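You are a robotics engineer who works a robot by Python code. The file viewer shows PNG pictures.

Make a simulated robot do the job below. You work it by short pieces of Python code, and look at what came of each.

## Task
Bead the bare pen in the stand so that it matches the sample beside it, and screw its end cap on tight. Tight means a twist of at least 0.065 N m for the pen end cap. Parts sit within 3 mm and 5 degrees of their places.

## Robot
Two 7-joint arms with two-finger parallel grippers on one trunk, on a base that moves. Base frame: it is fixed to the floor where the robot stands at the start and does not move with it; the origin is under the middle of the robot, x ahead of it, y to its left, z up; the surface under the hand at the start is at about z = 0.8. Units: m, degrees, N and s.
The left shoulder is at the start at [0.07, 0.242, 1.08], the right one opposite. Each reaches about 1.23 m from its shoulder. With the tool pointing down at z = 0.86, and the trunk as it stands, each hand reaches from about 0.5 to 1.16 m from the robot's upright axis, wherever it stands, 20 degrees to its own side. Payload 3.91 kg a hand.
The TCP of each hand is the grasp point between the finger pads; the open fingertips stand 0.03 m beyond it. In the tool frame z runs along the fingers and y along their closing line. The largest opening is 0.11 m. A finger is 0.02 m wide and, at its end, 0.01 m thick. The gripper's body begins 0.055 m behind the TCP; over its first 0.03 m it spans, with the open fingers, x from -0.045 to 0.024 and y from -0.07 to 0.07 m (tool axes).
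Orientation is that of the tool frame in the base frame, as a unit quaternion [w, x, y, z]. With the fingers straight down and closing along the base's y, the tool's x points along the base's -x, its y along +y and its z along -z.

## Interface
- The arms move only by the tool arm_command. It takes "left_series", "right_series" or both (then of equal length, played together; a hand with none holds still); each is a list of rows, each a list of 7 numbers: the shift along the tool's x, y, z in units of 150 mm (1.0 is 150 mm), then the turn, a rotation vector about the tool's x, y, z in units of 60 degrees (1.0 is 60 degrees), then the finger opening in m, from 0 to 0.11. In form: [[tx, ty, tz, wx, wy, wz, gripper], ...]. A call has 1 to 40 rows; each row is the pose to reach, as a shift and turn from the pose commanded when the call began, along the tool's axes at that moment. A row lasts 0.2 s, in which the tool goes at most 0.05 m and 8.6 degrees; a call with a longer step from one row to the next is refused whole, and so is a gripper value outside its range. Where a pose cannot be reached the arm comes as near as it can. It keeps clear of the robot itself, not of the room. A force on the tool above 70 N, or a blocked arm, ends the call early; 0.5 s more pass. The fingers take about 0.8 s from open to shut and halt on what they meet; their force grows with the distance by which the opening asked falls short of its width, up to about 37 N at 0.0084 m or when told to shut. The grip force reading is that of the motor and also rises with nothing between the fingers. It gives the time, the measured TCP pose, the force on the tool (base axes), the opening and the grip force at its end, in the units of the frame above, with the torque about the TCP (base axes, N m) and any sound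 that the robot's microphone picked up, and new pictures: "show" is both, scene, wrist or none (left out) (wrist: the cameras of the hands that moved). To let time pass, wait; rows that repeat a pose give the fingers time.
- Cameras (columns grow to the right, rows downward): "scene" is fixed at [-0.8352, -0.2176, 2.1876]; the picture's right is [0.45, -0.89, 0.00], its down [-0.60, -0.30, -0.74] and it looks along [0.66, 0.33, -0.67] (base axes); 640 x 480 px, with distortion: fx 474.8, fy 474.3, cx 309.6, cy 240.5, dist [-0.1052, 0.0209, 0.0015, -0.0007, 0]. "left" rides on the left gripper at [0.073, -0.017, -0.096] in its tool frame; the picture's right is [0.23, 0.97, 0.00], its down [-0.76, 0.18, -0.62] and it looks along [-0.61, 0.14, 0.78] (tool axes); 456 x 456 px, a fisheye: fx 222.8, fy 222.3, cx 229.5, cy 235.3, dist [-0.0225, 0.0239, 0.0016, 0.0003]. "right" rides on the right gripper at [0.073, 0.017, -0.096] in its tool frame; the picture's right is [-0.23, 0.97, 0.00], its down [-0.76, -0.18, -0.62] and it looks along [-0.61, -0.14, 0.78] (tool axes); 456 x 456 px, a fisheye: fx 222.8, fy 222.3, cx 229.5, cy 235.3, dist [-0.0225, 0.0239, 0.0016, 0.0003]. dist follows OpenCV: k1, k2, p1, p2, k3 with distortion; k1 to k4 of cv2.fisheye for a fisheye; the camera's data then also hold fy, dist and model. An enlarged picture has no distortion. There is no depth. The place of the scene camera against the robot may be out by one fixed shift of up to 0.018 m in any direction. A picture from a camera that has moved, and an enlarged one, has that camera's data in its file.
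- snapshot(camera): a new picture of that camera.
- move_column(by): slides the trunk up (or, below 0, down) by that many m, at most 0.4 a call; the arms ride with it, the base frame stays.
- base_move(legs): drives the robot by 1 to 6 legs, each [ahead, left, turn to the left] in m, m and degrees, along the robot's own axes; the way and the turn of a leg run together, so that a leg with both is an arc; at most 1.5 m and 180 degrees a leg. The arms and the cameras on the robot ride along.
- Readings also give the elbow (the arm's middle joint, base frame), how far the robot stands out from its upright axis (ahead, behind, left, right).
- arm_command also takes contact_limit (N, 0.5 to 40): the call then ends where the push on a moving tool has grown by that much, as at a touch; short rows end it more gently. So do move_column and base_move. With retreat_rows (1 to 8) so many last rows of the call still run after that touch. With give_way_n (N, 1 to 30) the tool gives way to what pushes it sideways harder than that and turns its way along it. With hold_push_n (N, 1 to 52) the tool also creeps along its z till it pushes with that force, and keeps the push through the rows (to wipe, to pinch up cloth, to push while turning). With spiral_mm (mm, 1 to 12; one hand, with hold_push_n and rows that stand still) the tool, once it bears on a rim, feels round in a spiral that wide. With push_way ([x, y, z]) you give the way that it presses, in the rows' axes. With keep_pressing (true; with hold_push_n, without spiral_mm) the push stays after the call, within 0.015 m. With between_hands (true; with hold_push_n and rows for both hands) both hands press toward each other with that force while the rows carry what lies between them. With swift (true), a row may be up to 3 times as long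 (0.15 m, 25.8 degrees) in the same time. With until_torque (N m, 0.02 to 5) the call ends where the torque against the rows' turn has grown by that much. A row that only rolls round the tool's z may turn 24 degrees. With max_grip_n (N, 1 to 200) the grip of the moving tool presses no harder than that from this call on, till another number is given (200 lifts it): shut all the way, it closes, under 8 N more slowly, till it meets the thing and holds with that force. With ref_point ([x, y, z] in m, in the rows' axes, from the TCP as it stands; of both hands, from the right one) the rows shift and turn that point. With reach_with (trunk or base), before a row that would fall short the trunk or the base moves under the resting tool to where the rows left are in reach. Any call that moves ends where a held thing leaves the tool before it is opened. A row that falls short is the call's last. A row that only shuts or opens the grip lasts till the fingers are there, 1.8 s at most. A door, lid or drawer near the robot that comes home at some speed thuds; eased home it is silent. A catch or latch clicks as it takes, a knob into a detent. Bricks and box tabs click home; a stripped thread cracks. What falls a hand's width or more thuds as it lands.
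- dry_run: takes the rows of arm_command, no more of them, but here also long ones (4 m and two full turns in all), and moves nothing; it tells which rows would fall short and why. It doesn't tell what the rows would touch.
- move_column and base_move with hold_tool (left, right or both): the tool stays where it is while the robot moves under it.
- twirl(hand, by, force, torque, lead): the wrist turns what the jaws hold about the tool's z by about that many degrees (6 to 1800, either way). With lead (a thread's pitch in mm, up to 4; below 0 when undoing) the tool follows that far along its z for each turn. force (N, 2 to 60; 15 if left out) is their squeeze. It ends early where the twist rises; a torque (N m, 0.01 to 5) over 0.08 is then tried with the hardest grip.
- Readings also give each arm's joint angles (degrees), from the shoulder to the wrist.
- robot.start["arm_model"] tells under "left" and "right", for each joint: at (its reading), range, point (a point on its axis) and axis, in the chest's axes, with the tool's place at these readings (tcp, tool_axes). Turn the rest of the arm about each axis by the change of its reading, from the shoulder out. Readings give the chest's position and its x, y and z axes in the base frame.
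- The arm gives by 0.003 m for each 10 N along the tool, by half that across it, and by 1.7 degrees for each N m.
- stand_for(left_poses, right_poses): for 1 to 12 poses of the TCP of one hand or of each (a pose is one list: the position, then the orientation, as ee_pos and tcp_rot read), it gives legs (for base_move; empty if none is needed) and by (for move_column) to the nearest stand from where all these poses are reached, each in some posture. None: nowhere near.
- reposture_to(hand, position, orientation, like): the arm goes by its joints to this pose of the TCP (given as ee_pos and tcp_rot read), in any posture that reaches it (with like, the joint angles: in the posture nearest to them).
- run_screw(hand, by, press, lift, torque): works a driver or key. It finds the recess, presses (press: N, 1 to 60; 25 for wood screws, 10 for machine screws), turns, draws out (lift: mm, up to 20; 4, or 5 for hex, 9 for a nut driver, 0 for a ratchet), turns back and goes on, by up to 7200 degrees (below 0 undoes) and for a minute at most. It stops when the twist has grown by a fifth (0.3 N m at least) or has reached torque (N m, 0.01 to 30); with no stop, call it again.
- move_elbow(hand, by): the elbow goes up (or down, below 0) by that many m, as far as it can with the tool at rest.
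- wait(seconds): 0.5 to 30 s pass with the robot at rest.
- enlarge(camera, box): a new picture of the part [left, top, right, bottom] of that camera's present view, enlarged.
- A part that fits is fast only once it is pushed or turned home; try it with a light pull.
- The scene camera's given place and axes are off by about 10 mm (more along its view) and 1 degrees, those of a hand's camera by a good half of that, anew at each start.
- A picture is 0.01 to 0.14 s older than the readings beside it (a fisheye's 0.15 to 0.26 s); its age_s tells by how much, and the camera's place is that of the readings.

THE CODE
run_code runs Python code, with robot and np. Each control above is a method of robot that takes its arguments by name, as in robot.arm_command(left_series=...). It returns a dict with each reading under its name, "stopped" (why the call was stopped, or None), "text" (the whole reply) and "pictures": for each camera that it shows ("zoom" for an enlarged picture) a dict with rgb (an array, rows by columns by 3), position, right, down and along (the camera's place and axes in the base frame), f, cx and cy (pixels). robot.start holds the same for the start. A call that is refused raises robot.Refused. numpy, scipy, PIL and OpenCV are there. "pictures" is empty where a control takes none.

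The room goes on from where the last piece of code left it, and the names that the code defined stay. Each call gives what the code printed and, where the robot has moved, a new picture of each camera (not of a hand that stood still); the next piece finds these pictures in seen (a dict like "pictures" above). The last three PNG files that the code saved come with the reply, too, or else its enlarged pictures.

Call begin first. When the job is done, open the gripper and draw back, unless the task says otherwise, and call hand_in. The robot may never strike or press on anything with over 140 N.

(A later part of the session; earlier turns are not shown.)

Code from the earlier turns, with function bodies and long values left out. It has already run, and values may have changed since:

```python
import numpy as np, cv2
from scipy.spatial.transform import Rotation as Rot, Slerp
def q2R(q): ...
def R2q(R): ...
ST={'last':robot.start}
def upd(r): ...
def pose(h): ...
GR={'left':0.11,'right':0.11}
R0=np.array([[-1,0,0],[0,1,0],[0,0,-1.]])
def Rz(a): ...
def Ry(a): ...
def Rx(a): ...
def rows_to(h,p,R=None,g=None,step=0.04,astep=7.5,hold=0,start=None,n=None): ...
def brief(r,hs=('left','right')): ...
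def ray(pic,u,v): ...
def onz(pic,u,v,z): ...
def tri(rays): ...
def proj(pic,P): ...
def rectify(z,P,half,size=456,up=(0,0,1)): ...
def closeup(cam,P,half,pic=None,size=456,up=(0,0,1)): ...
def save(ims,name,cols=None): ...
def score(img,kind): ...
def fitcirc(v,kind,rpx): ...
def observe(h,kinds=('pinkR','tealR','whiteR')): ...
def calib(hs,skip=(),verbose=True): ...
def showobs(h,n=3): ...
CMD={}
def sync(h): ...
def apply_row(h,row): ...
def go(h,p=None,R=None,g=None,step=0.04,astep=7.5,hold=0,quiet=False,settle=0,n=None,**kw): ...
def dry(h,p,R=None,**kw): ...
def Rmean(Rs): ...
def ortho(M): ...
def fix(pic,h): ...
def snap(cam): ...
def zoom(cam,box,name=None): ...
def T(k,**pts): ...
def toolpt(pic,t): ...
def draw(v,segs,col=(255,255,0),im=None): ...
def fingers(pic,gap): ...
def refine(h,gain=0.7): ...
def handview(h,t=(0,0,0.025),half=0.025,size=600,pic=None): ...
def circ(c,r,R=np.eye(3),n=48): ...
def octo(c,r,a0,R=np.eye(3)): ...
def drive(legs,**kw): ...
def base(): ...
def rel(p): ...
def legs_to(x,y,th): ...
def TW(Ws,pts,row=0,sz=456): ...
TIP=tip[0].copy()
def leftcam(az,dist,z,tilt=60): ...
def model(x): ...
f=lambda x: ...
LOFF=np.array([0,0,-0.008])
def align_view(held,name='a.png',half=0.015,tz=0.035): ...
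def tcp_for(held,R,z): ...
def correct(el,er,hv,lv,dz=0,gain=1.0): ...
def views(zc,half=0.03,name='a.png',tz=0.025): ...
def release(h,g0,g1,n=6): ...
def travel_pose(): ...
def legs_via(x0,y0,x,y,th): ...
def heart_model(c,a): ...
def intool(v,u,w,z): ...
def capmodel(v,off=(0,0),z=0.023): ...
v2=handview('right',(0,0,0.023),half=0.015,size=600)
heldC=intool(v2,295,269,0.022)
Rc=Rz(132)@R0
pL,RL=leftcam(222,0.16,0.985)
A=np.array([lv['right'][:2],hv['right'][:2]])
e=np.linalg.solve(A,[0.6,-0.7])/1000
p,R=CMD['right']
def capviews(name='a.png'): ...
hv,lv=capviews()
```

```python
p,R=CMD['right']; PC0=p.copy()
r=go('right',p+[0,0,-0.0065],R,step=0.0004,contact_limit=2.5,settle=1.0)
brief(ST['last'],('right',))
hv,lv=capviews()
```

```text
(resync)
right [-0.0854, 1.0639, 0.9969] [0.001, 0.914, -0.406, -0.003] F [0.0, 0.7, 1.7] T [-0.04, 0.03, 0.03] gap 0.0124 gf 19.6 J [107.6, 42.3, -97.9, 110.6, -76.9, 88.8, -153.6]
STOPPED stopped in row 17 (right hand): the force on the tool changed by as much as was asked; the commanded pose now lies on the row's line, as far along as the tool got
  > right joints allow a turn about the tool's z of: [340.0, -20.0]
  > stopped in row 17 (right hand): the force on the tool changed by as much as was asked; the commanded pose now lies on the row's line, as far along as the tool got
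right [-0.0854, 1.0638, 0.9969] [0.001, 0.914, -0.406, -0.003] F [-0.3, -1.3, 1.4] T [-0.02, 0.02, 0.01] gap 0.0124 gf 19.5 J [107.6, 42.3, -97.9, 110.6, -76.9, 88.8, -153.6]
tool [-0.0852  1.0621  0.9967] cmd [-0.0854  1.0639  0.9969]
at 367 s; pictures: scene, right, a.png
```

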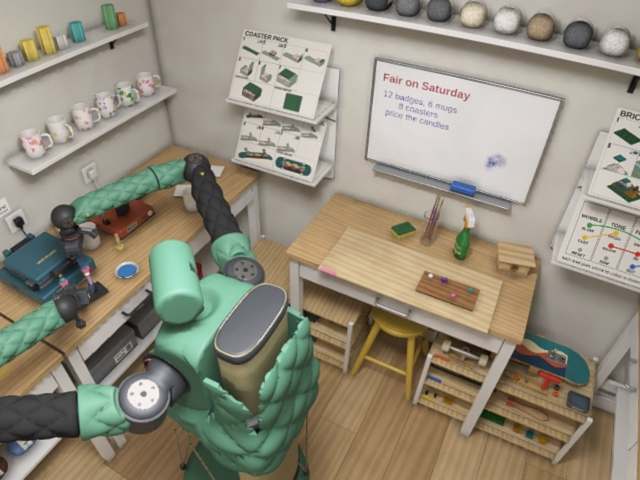

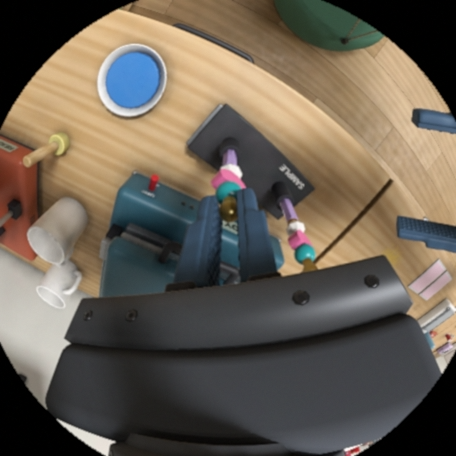

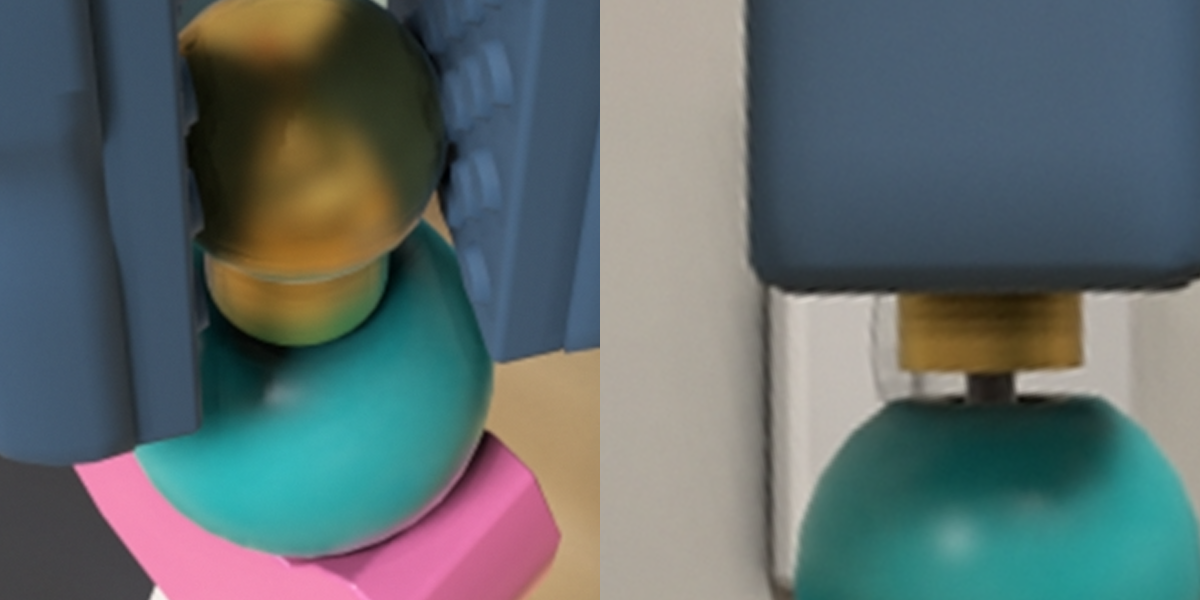

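```python
def ft(n=12,h='right',sec=0.5):
    F=[];Tq=[]
    for i in range(n):
        r=upd(robot.wait(seconds=sec)); F.append(r[h+'_ft_force']); Tq.append(r[h+'_ft_torque'])
    F=np.array(F);Tq=np.array(Tq)
    print('F',F.mean(0).round(2),'T',Tq.mean(0).round(4),'+-',(Tq.std(0)/np.sqrt(n)).round(4)); return Tq[:,2].mean()
T0=ft(20)
ft(5,sec=3)
def turn(deg,step=6,lead=0.0,**kw):
    n=int(np.ceil(abs(deg)/step)); rows=[[0,0,lead*deg/360*i/n/150,0,0,deg*i/n/60,GR['right']] for i in range(1,n+1)]
    R_a=pose('right')[1]
    r=upd(robot.arm_command(right_series=rows,**kw)); brief(r,('right',)); sync('right')
    print('turned',Rot.from_matrix(R_a.T@pose('right')[1]).as_rotvec(degrees=True).round(1)); return r
r=turn(90,hold_push_n=3,until_torque=0.05,ref_point=[-0.0004,0,0])
ft(8)
hv,lv=capviews()
```

```text
F [-0.1  -0.2   1.62] T [-0.003   0.0125  0.0005] +- [0.0044 0.0047 0.0038]
F [-0.14  0.24  1.18] T [-0.016  0.008 -0.008] +- [0.0054 0.0077 0.0087]
right [-0.0859, 1.0636, 0.9967] [-0.001, -0.357, 0.934, 0.0] F [0.1, -0.1, 2.7] T [0.04, 0.02, 0.04] gap 0.0124 gf 19.3 J [109.9, 41.9, -100.8, 110.7, -75.8, 87.0, -63.8]
  > right joints allow a turn about the tool's z of: [250.0, -110.0]
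turned [ 0.2  0.2 90.3]
F [-0.36 -0.18  2.92] T [-0.0038  0.0113  0.0162] +- [0.0035 0.006  0.0047]
tool [-0.0859  1.0633  0.9966] cmd [-0.0859  1.0636  0.9967]
at 400 s; pictures: scene, right, a.png
```

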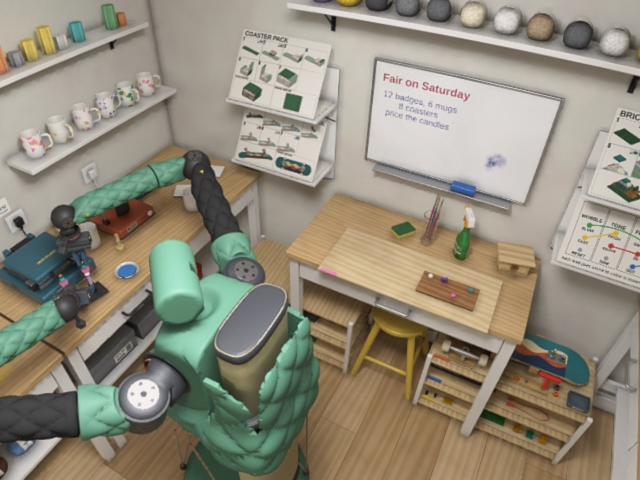

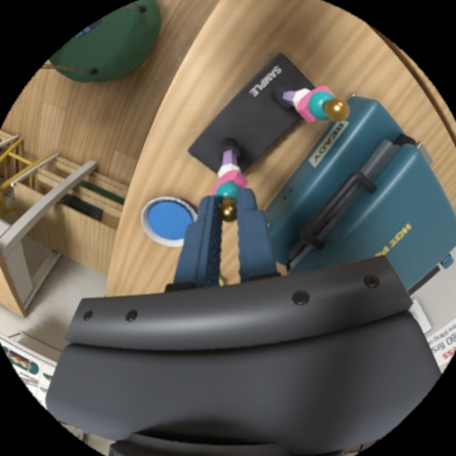

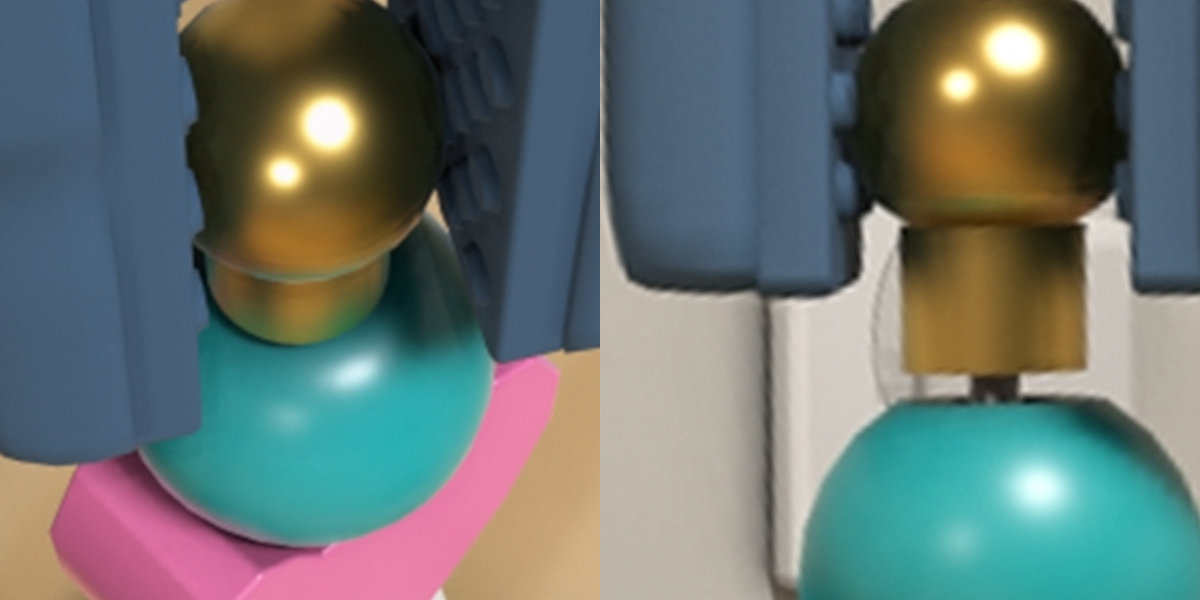

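```python
r=turn(110,hold_push_n=3,until_torque=0.05,ref_point=[-0.0004,0,0])
ft(8)
hv,lv=capviews('b.png')
if not r['stopped']:
    r=turn(110,hold_push_n=3,until_torque=0.05,ref_point=[-0.0004,0,0])
    ft(8)
    hv,lv=capviews()
```

```text
right [-0.0859, 1.0633, 0.9966] [0.0, 0.56, 0.829, 0.001] F [0.2, -0.4, 1.3] T [-0.01, -0.06, 0.01] gap 0.0124 gf 19.2 J [113.7, 41.2, -105.7, 110.6, -73.9, 84.0, 45.4]
  > right joints allow a turn about the tool's z of: [130.0, -220.0]
turned [ -0.   -0.1 109.9]
F [ 0.43 -0.2   1.59] T [ 0.015  -0.0525 -0.005 ] +- [0.0113 0.0049 0.0059]
tool [-0.0859  1.0633  0.9965] cmd [-0.0859  1.0633  0.9966]
right [-0.0855, 1.0633, 0.9963] [0.0, 1.0, 0.018, 0.001] F [-0.4, 0.5, 4.1] T [0.03, 0.01, -0.02] gap 0.0124 gf 19.7 J [119.0, 39.8, -112.5, 110.6, -70.8, 79.6, 153.7]
  > right joints allow a turn about the tool's z of: [20.0, -330.0]
turned [ -0.2  -0.1 110. ]
F [-0.41 -0.3   3.86] T [-0.0088  0.0075  0.0112] +- [0.0041 0.0052 0.0076]
tool [-0.0839  1.0631  0.9961] cmd [-0.0855  1.0633  0.9963]
at 417 s; pictures: scene, right, b.png, a.png
```

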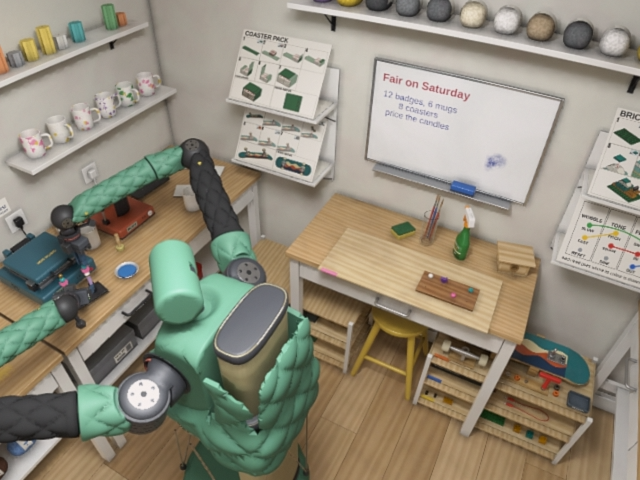

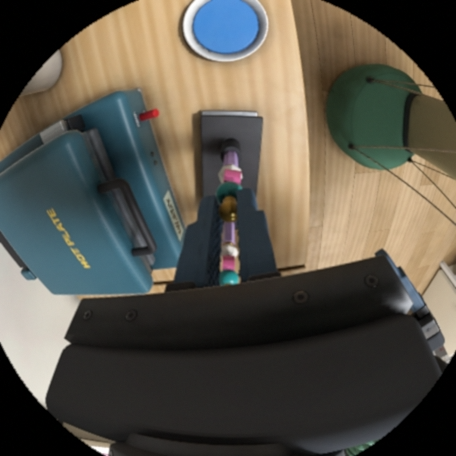

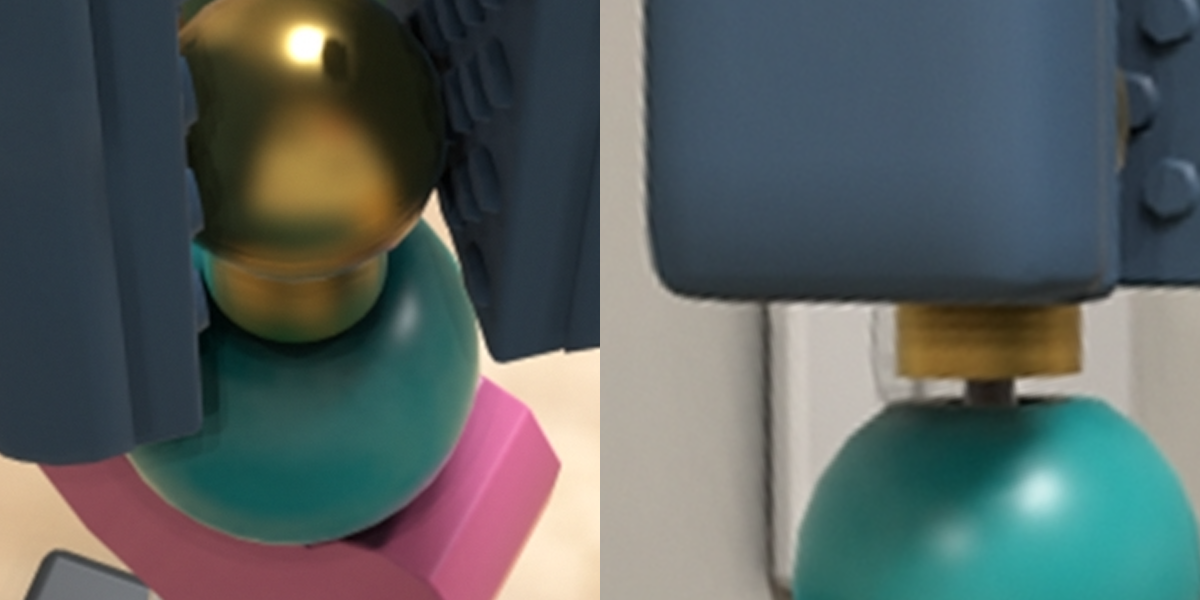

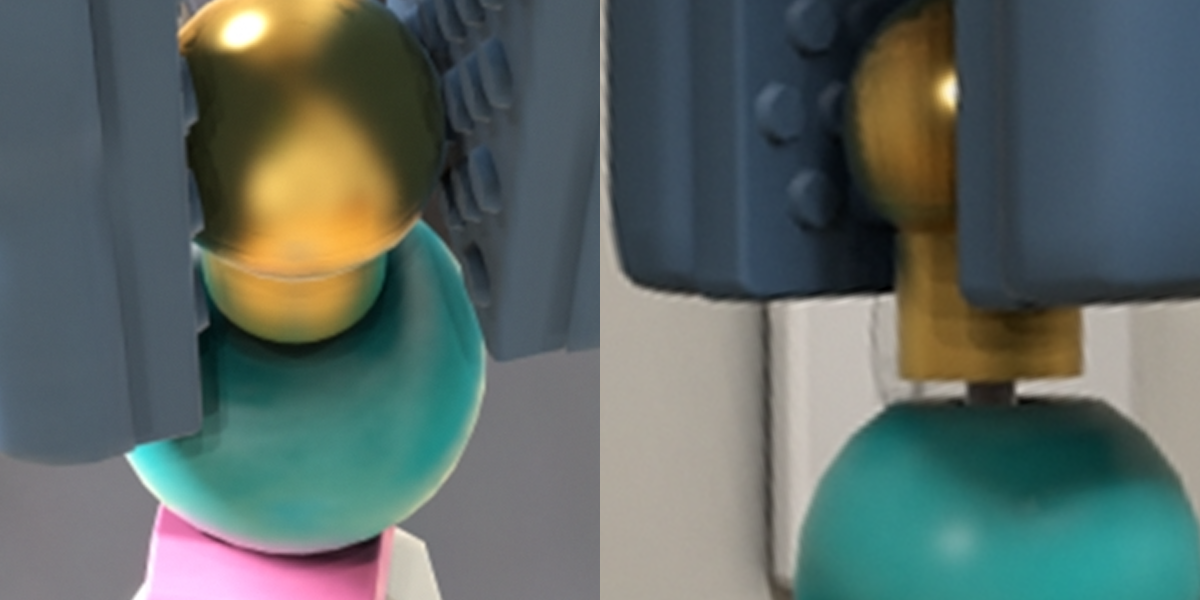

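```python
def back(total=310):
    release('right',0.013,0.024,n=4)
    turn(-total/2,step=12); turn(-total/2,step=12)
    upd(robot.wait(seconds=0.6)); return capviews()
hv,lv=back()
```

```text
right [-0.0845, 1.0633, 0.9956] [-0.001, 1.0, 0.016, 0.001] F [-1.6, -0.4, 0.3] T [0.03, 0.02, 0.0] gap 0.0245 gf 0.0 J [119.0, 39.9, -112.5, 110.6, -70.8, 79.6, 153.9]
  > right joints allow a turn about the tool's z of: [20.0, -330.0]
right [-0.0843, 1.0625, 0.9956] [0.001, 0.196, 0.981, 0.001] F [-0.5, 0.4, -0.9] T [-0.02, 0.01, 0.0] gap 0.0245 gf 0.0 J [108.7, 42.1, -99.3, 110.7, -76.5, 88.2, 1.1]
  > right joints allow a turn about the tool's z of: [190.0, -170.0]
turned [  -0.    -0.  -155.6]
right [-0.0863, 1.0639, 0.9954] [-0.003, 0.915, -0.404, 0.0] F [-0.9, -0.2, 0.5] T [-0.01, 0.04, 0.02] gap 0.0245 gf 0.1 J [101.6, 42.5, -90.5, 110.7, -80.2, 93.7, -152.8]
  > right joints allow a turn about the tool's z of: [330.0, -20.0]
turned [  -0.2   -0.3 -155. ]
tool [-0.0856  1.063   0.995 ] cmd [-0.0863  1.0639  0.9954]
at 425 s; pictures: scene, right, a.png
```

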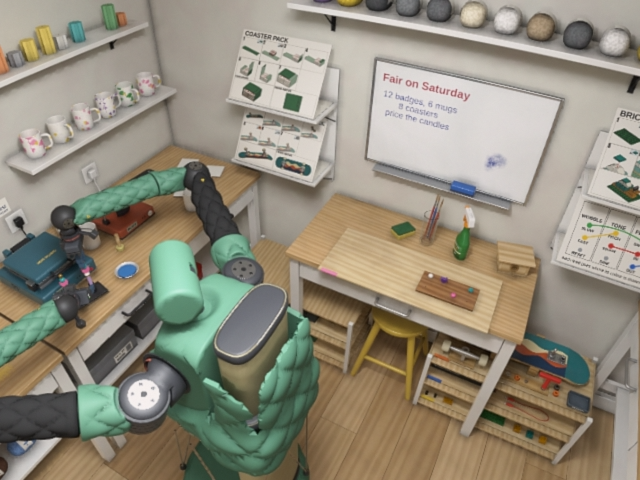

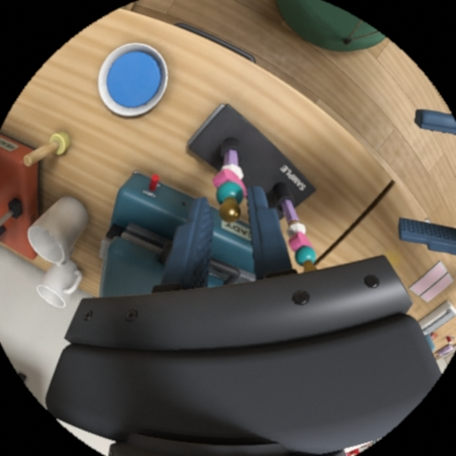

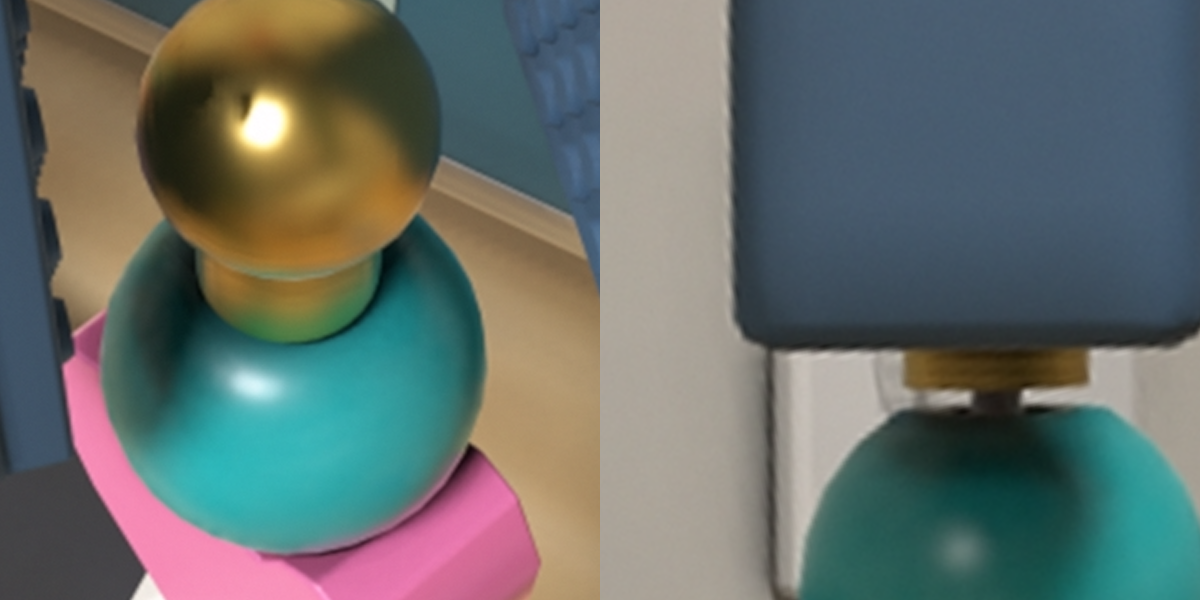

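```python
def stroke(parts=(155,155),tq=0.05):
    go('right',g=0.016,hold=1,quiet=True)
    go('right',g=0.0,hold=3,max_grip_n=20,settle=0.5)
    for a in parts:
        r=turn(a,step=5,hold_push_n=2,until_torque=tq)
        ft(8)
        if r['stopped']: break
    return r
r=stroke()
hv,lv=capviews()
```

```text
right [-0.0861, 1.064, 0.9955] [0.0, 0.914, -0.406, 0.002] F [0.8, -0.4, 0.0] T [-0.01, 0.04, 0.03] gap 0.0123 gf 19.4 J [101.5, 42.4, -90.5, 110.5, -80.0, 93.9, -152.7]
  > right joints allow a turn about the tool's z of: [330.0, -20.0]
right [-0.0861, 1.0636, 0.9951] [0.001, 0.202, 0.979, 0.001] F [-0.6, -0.2, 0.4] T [-0.04, 0.05, 0.03] gap 0.0123 gf 19.0 J [104.4, 42.5, -94.0, 110.7, -78.7, 91.3, 2.2]
  > right joints allow a turn about the tool's z of: [170.0, -170.0]
turned [ -0.2  -0.1 155.4]
F [ 0.04 -0.15  1.41] T [-0.01    0.0125  0.0013] +- [0.0075 0.0088 0.0067]
right [-0.0858, 1.0631, 0.9959] [0.001, 1.0, 0.016, -0.001] F [0.4, -0.5, 4.2] T [0.01, -0.01, 0.02] gap 0.0125 gf 18.2 J [108.9, 42.0, -99.7, 110.5, -76.2, 87.8, 156.3]
  > right joints allow a turn about the tool's z of: [20.0, -330.0]
turned [  0.4  -0.2 155. ]
F [ 0.09 -0.01  4.05] T [-0.     -0.0113  0.0087] +- [0.0047 0.0062 0.0087]
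tool [-0.0851  1.0631  0.9946] cmd [-0.0858  1.0631  0.9959]
at 449 s; pictures: scene, right, a.png
```

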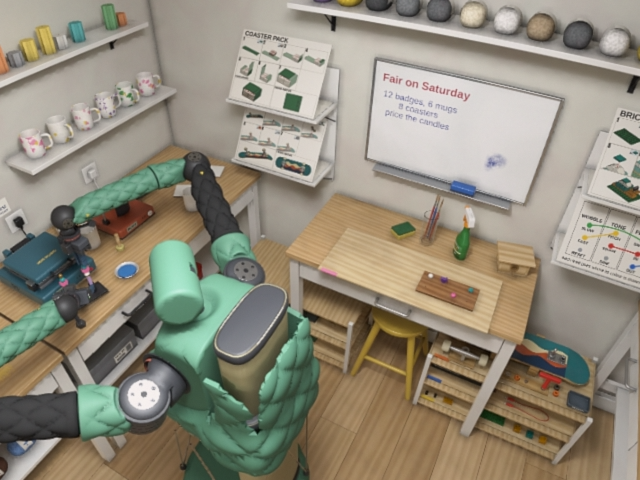

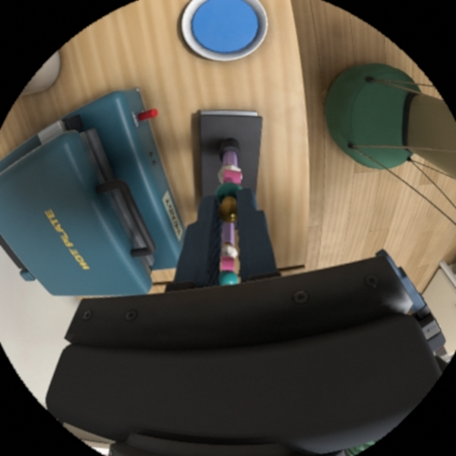

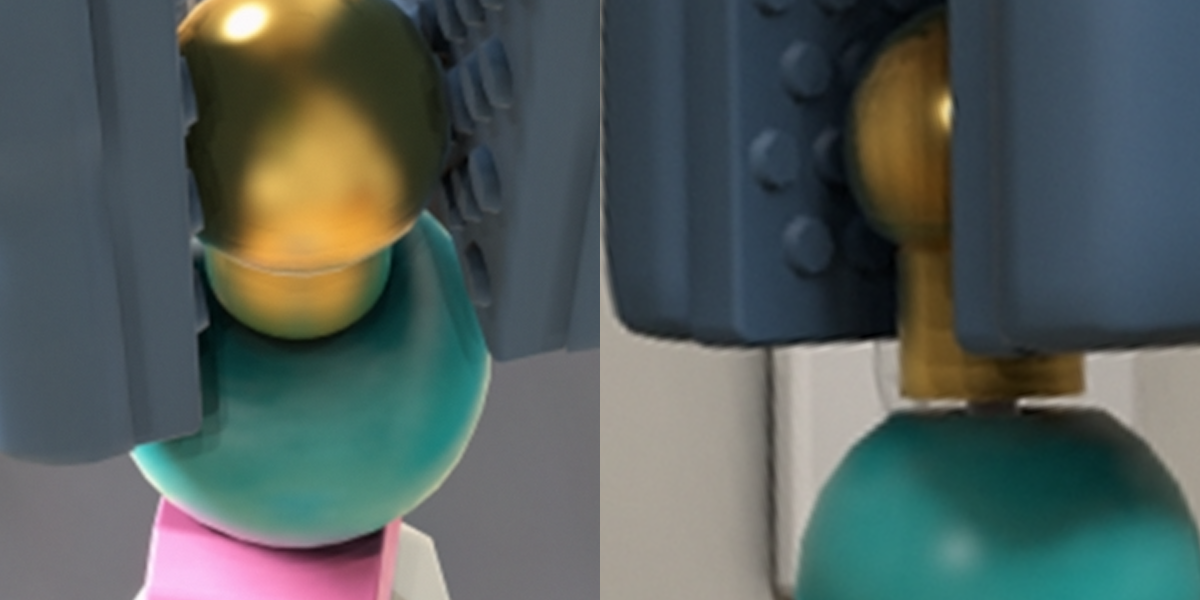

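```python
release('right',0.013,0.024,n=4)
r=upd(robot.arm_command(right_series=[[0,0,-0.0012/0.15,0,0,0,0.024]]*2))
turn(-155,step=12); turn(-155,step=12); upd(robot.wait(seconds=0.6))
hv,lv=capviews()
```

```text
right [-0.086, 1.0635, 0.9959] [0.004, 1.0, 0.017, -0.001] F [0.3, -0.2, 0.2] T [-0.02, -0.01, -0.01] gap 0.0238 gf 0.1 J [108.8, 42.0, -99.7, 110.4, -75.9, 87.9, 156.2]
  > right joints allow a turn about the tool's z of: [20.0, -330.0]
right [-0.085, 1.0636, 0.996] [-0.002, 0.198, 0.98, 0.0] F [0.2, 0.0, 0.1] T [0.0, -0.01, 0.02] gap 0.0238 gf 0.1 J [101.6, 42.7, -90.5, 110.7, -80.0, 93.4, 2.2]
  > right joints allow a turn about the tool's z of: [170.0, -170.0]
turned [   0.4   -0.3 -155.3]
right [-0.0854, 1.0635, 0.9956] [0.0, 0.914, -0.405, -0.001] F [-1.0, 0.0, 1.0] T [-0.03, 0.03, 0.04] gap 0.0238 gf 0.1 J [96.1, 42.3, -83.5, 110.6, -82.4, 98.0, -152.0]
  > right joints allow a turn about the tool's z of: [330.0, -20.0]
turned [   0.1   -0.1 -155. ]
tool [-0.0842  1.0626  0.9948] cmd [-0.0854  1.0635  0.9956]
at 458 s; pictures: scene, right, a.png
```

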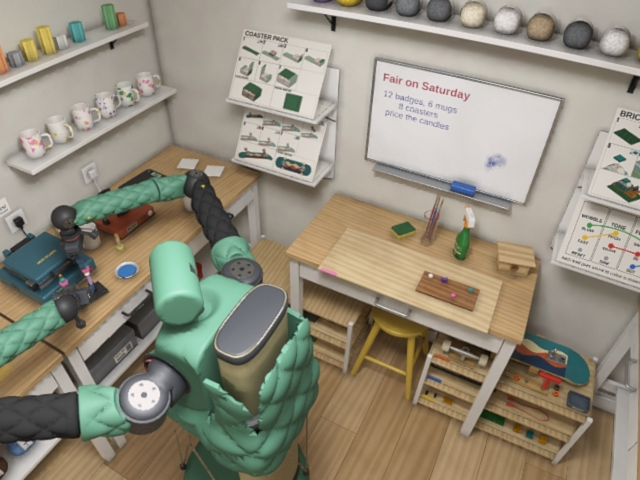

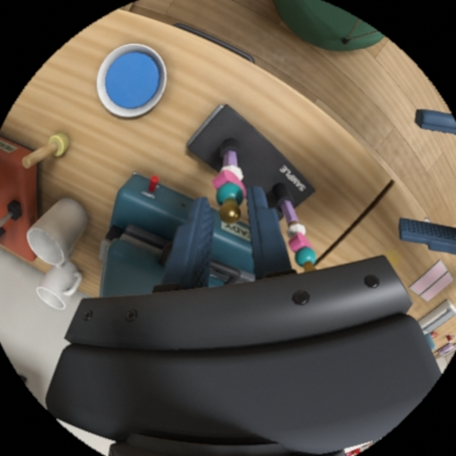

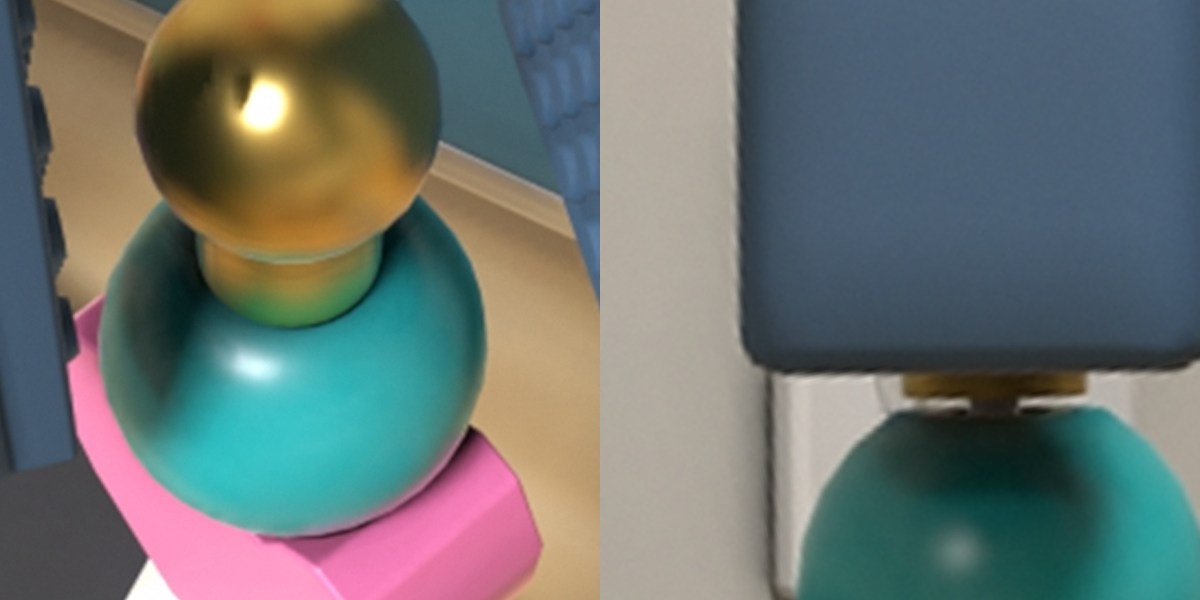

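```python
print(ST['last']['right_elbow'])
r=upd(robot.arm_command(right_series=[[0,0,-0.0012/0.15,0,0,0,0.024],[0,0,-0.0025/0.15,0,0,0,0.024]])); upd(robot.wait(seconds=0.6)); sync('right')
hv,lv=capviews()
```

```text
[0.369, 0.8496, 1.1144]
tool [-0.0849  1.0623  0.9977] cmd [-0.0856  1.063   0.9979]
at 459 s; pictures: scene, right, a.png
```

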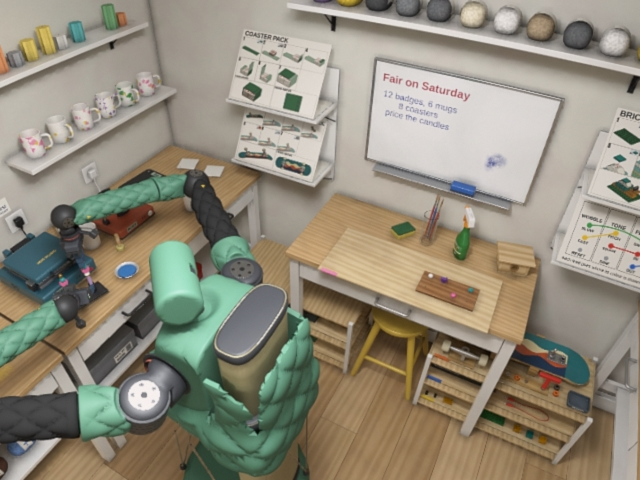

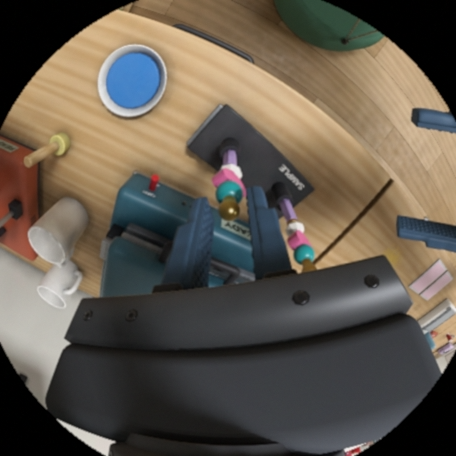

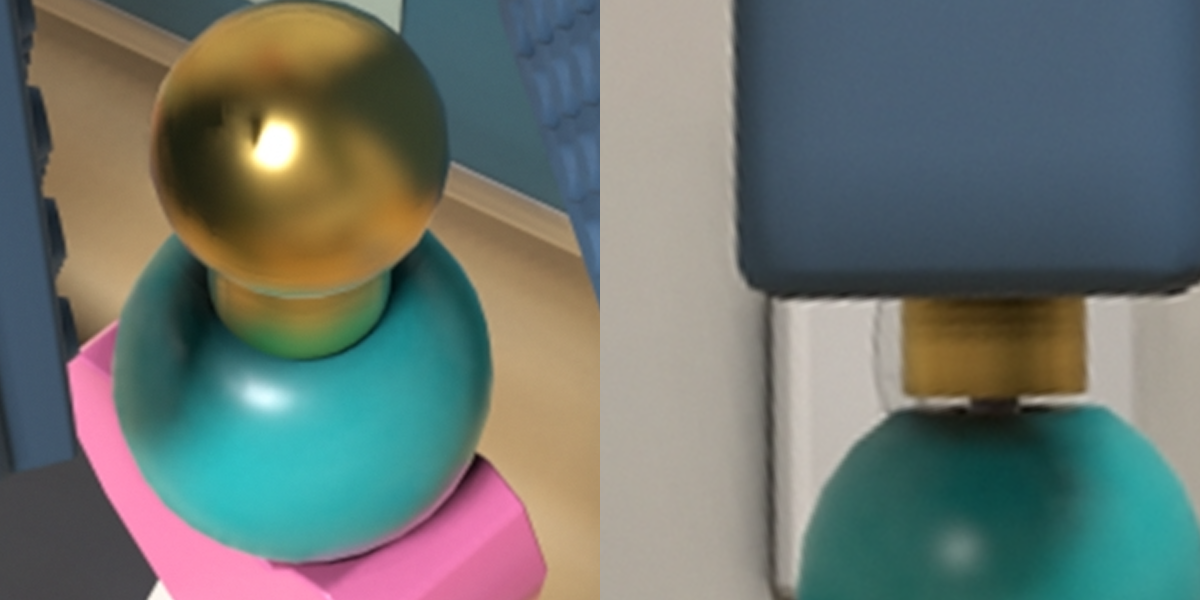

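```python
r=stroke()
hv,lv=capviews()
```

```text
right [-0.0854, 1.0632, 0.9979] [0.003, 0.913, -0.408, 0.0] F [0.2, 0.0, 1.1] T [0.0, 0.03, 0.0] gap 0.0127 gf 19.0 J [96.3, 42.3, -83.3, 110.4, -82.0, 98.3, -151.9]
  > right joints allow a turn about the tool's z of: [330.0, -20.0]
right [-0.086, 1.0633, 0.9976] [0.0, 0.2, 0.98, 0.001] F [0.2, 0.3, 2.9] T [0.06, -0.05, 0.0] gap 0.0127 gf 18.8 J [98.4, 42.3, -86.1, 110.5, -81.3, 96.6, 3.0]
  > right joints allow a turn about the tool's z of: [170.0, -170.0]
turned [ -0.2  -0.6 154.9]
F [0.26 0.19 1.35] T [ 0.045  -0.0125 -0.0013] +- [0.0085 0.0023 0.0065]
right [-0.0859, 1.0627, 0.9974] [-0.002, 1.0, 0.018, 0.001] F [0.4, -0.1, 1.1] T [0.05, -0.05, 0.01] gap 0.0127 gf 19.3 J [101.7, 42.5, -90.2, 110.6, -79.8, 94.0, 157.5]
  > right joints allow a turn about the tool's z of: [10.0, -330.0]
turned [ -0.1   0.3 154.9]
F [0.35 0.1  1.52] T [ 0.0325 -0.0038  0.02  ] +- [0.0023 0.0071 0.0047]
tool [-0.0851  1.0624  0.9971] cmd [-0.0859  1.0627  0.9974]
at 483 s; pictures: scene, right, a.png
```

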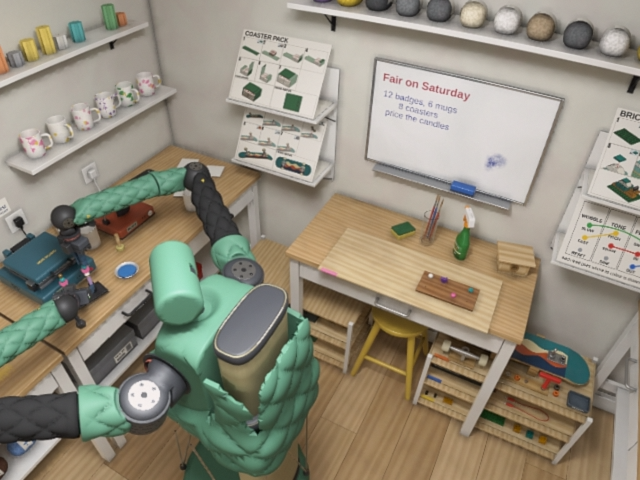

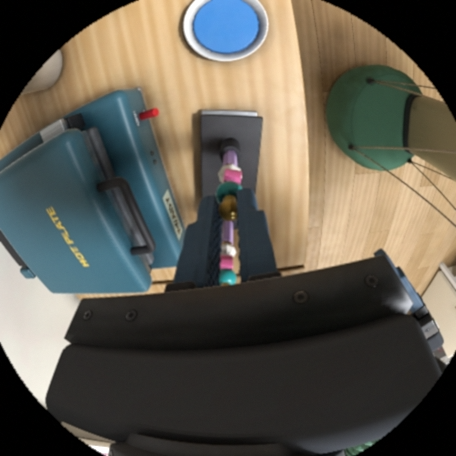

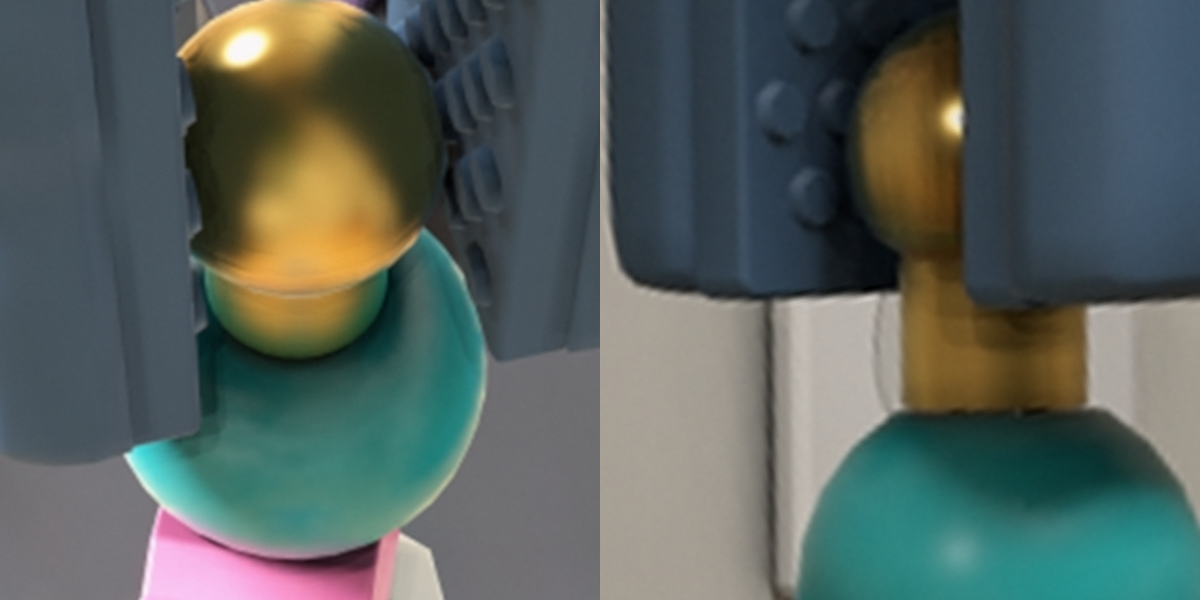

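```python
release('right',0.013,0.024,n=4)
turn(-150,step=12); turn(-150,step=12); upd(robot.wait(seconds=0.6))
print(ST['last']['right_elbow'])
T0=ft(16)
hv,lv=capviews()
```

```text
right [-0.0854, 1.0642, 0.997] [-0.001, 1.0, 0.019, 0.001] F [-0.2, 0.0, -0.5] T [-0.03, 0.01, 0.01] gap 0.0265 gf 0.1 J [101.7, 42.5, -90.2, 110.6, -79.7, 94.1, 157.3]
  > right joints allow a turn about the tool's z of: [10.0, -330.0]
right [-0.0856, 1.0637, 0.9979] [0.0, 0.242, 0.97, 0.002] F [0.7, 1.0, 1.0] T [0.03, -0.01, 0.0] gap 0.0244 gf 0.0 J [96.1, 42.3, -83.7, 110.7, -82.8, 98.0, 8.1]
  > right joints allow a turn about the tool's z of: [160.0, -180.0]
turned [   0.1    0.1 -149.8]
right [-0.0859, 1.0639, 0.9963] [0.002, 0.875, -0.484, 0.0] F [-0.5, 0.0, -0.3] T [0.01, 0.0, -0.02] gap 0.0244 gf 0.1 J [91.0, 41.8, -77.9, 110.8, -85.1, 101.4, -141.5]
  > right joints allow a turn about the tool's z of: [310.0, -30.0]
turned [   0.2    0.6 -150.1]
[0.3603, 0.8531, 1.0904]
F [ 0.06 -0.02  0.17] T [0.0025 0.0044 0.0119] +- [0.0053 0.004  0.0039]
tool [-0.0845  1.063   0.996 ] cmd [-0.0859  1.0639  0.9963]
at 500 s; pictures: scene, right, a.png
```

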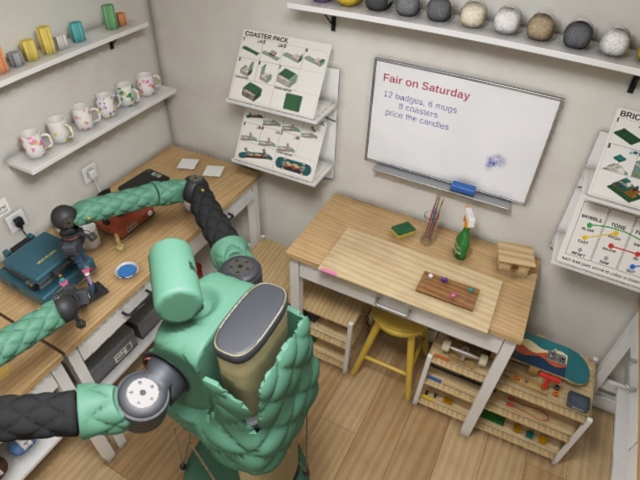

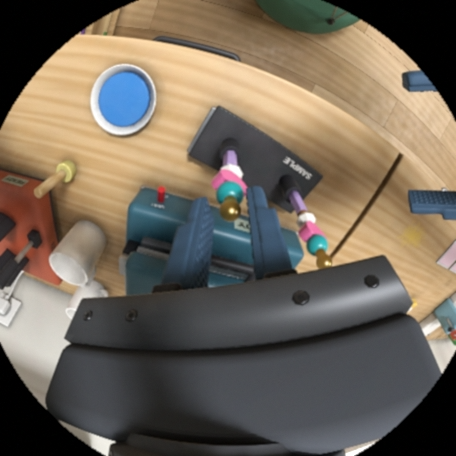

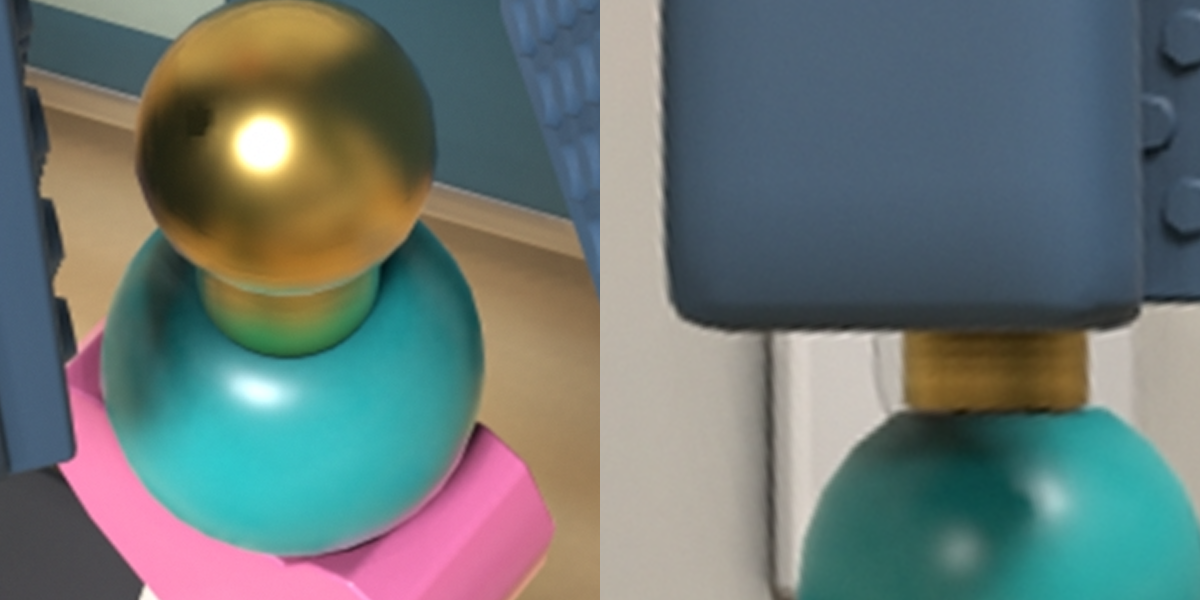

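```python
go('right',g=0.016,hold=1,quiet=True)
go('right',g=0.0,hold=3,max_grip_n=20,settle=0.5)
ft(10)
tot=0
for i in range(6):
    r=turn(30,step=2,until_torque=0.04,lead=0.5); tz=ft(12); tot+=30
    if r['stopped'] or tz>0.04: break
hv,lv=capviews()
```

```text
right [-0.0859, 1.0638, 0.9965] [-0.001, 0.876, -0.483, -0.002] F [0.4, -0.6, 0.3] T [0.01, -0.01, -0.05] gap 0.0121 gf 18.9 J [91.0, 41.9, -77.9, 110.9, -85.3, 101.3, -141.7]
  > right joints allow a turn about the tool's z of: [310.0, -30.0]
F [-0.12 -0.18  0.16] T [-0.008  0.004  0.005] +- [0.0078 0.0071 0.0057]
right [-0.0863, 1.0631, 0.9964] [-0.001, 0.721, -0.692, 0.002] F [0.5, 1.0, 0.4] T [-0.02, 0.05, -0.01] gap 0.0121 gf 18.6 J [91.2, 41.7, -78.2, 110.7, -85.1, 101.5, -111.7]
  > right joints allow a turn about the tool's z of: [280.0, -60.0]
turned [ 0.3  0.4 29.9]
F [-0.43 -0.28  1.42] T [-0.02    0.025   0.0125] +- [0.0047 0.0057 0.0053]
right [-0.086, 1.0632, 0.9963] [0.001, -0.516, 0.856, 0.001] F [-0.2, -0.3, 1.1] T [0.03, 0.04, 0.0] gap 0.0121 gf 18.7 J [90.4, 41.9, -78.4, 111.1, -86.0, 100.8, -81.7]
  > right joints allow a turn about the tool's z of: [250.0, -90.0]
turned [-0.3 -0.2 30.2]
F [-0.17 -0.26  1.38] T [0.0017 0.0192 0.0075] +- [0.0069 0.004  0.0044]
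right [-0.0863, 1.0631, 0.9957] [-0.001, -0.279, 0.96, -0.002] F [-0.3, 0.1, 1.1] T [0.01, 0.05, 0.0] gap 0.0121 gf 18.2 J [90.5, 42.0, -78.4, 111.0, -85.7, 100.8, -51.9]
  > right joints allow a turn about the tool's z of: [220.0, -120.0]
turned [ 0.2  0.4 29.8]
F [-0.51 -0.29  1.41] T [0.0133 0.0242 0.0092] +- [0.0052 0.0052 0.0051]
right [-0.0865, 1.0627, 0.9956] [-0.001, -0.02, 1.0, 0.0] F [0.3, 0.7, 1.7] T [-0.01, 0.01, -0.03] gap 0.0121 gf 18.6 J [89.8, 42.1, -78.6, 111.3, -86.5, 100.3, -21.8]
  > right joints allow a turn about the tool's z of: [190.0, -150.0]
turned [-0.1  0.1 30.1]
F [0.08 0.04 1.61] T [ 0.0292 -0.0192  0.0117] +- [0.0067 0.0079 0.0071]
right [-0.0865, 1.0628, 0.9955] [0.001, 0.242, 0.97, 0.0] F [1.0, 0.6, 0.7] T [0.0, -0.01, -0.01] gap 0.0121 gf 18.2 J [89.8, 42.1, -78.7, 111.3, -86.6, 100.3, 8.4]
  > right joints allow a turn about the tool's z of: [160.0, -180.0]
turned [-0.2 -0.3 30.3]
F [-0.22  0.17  1.4 ] T [ 0.01   -0.0042  0.0125] +- [0.0072 0.0104 0.0049]
right [-0.0865, 1.0627, 0.9955] [0.001, 0.484, 0.875, 0.0] F [1.0, -0.1, 1.4] T [0.01, 0.0, 0.04] gap 0.0121 gf 18.3 J [91.9, 42.1, -80.2, 111.1, -85.1, 99.7, 38.3]
  > right joints allow a turn about the tool's z of: [130.0, -210.0]
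turned [-0.  -0.1 30. ]
F [-0.3  -0.01  1.59] T [0.0083 0.015  0.005 ] +- [0.007  0.0086 0.0046]
tool [-0.0861  1.0627  0.9951] cmd [-0.0865  1.0627  0.9955]
at 564 s; pictures: scene, right, a.png
```

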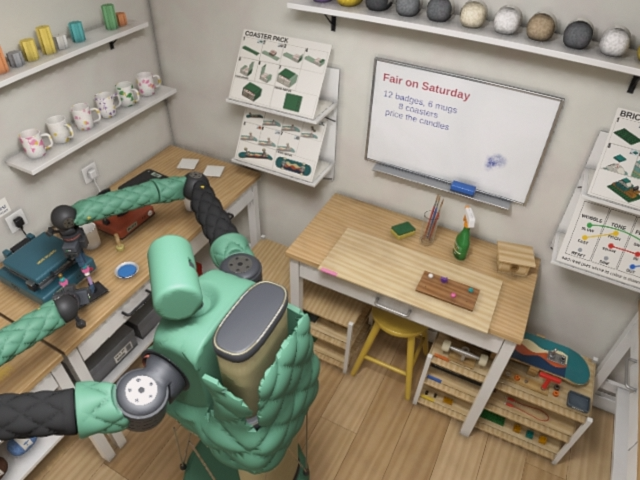

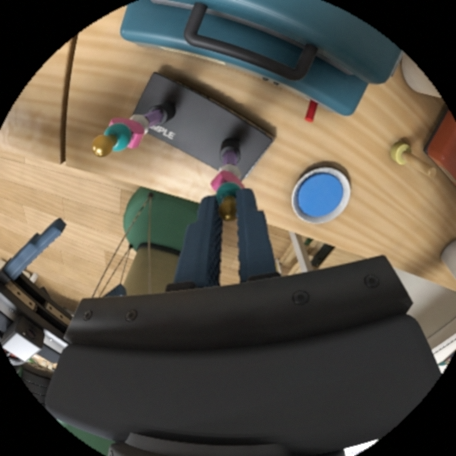

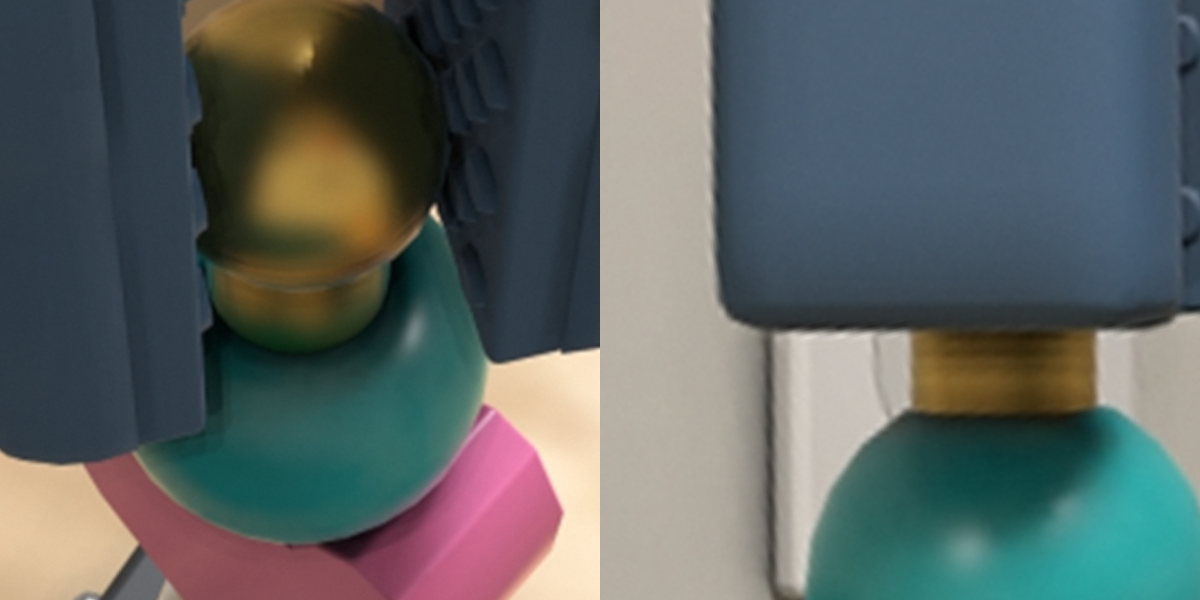

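```python
for i in range(4):
    r=turn(29,step=2,until_torque=0.04,lead=0.5); tz=ft(12)
    if r['stopped'] or tz>0.04: break
hv,lv=capviews()
```

```text
right [-0.0867, 1.0626, 0.9956] [0.002, 0.687, 0.726, 0.002] F [1.3, 0.2, 0.0] T [0.02, -0.03, -0.01] gap 0.0121 gf 18.8 J [92.2, 42.1, -80.5, 111.1, -85.1, 99.7, 67.3]
  > right joints allow a turn about the tool's z of: [100.0, -230.0]
turned [-0.3  0.1 29.1]
F [0.24 0.26 0.01] T [ 0.0058 -0.0267  0.0108] +- [0.0056 0.0054 0.0074]
right [-0.0867, 1.0632, 0.9961] [0.001, 0.847, 0.532, 0.0] F [-0.1, 0.3, 0.7] T [-0.01, 0.06, 0.02] gap 0.0121 gf 18.7 J [93.5, 42.2, -81.7, 110.9, -84.2, 98.9, 96.2]
  > right joints allow a turn about the tool's z of: [70.0, -260.0]
turned [ 0.2 -0.1 28.9]
F [-0.18  0.02 -0.02] T [0.0117 0.0142 0.0008] +- [0.0055 0.0038 0.0079]
right [-0.0852, 1.0618, 0.9954] [-0.001, 0.953, 0.304, -0.001] F [-0.7, 0.4, 1.5] T [-0.02, 0.05, -0.03] gap 0.0121 gf 18.7 J [93.7, 42.4, -82.0, 111.1, -84.1, 98.4, 125.0]
  > right joints allow a turn about the tool's z of: [50.0, -290.0]
turned [ 0.3 -0.  28.9]
F [-0.18 -0.02  0.07] T [-0.0017  0.0142  0.0217] +- [0.0044 0.0063 0.0039]
right [-0.0863, 1.0626, 0.9954] [0.001, 0.999, 0.052, 0.0] F [-0.6, 0.1, 2.4] T [0.09, -0.04, 0.03] gap 0.0121 gf 18.5 J [93.5, 42.4, -82.7, 111.2, -84.4, 97.9, 154.4]
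  > right joints allow a turn about the tool's z of: [20.0, -320.0]
turned [-0.2  0.1 29.4]
F [0.19 0.34 1.01] T [ 0.0342 -0.0175  0.0092] +- [0.0056 0.0071 0.0069]
tool [-0.0853  1.0626  0.9949] cmd [-0.0863  1.0626  0.9954]
at 603 s; pictures: scene, right, a.png
```

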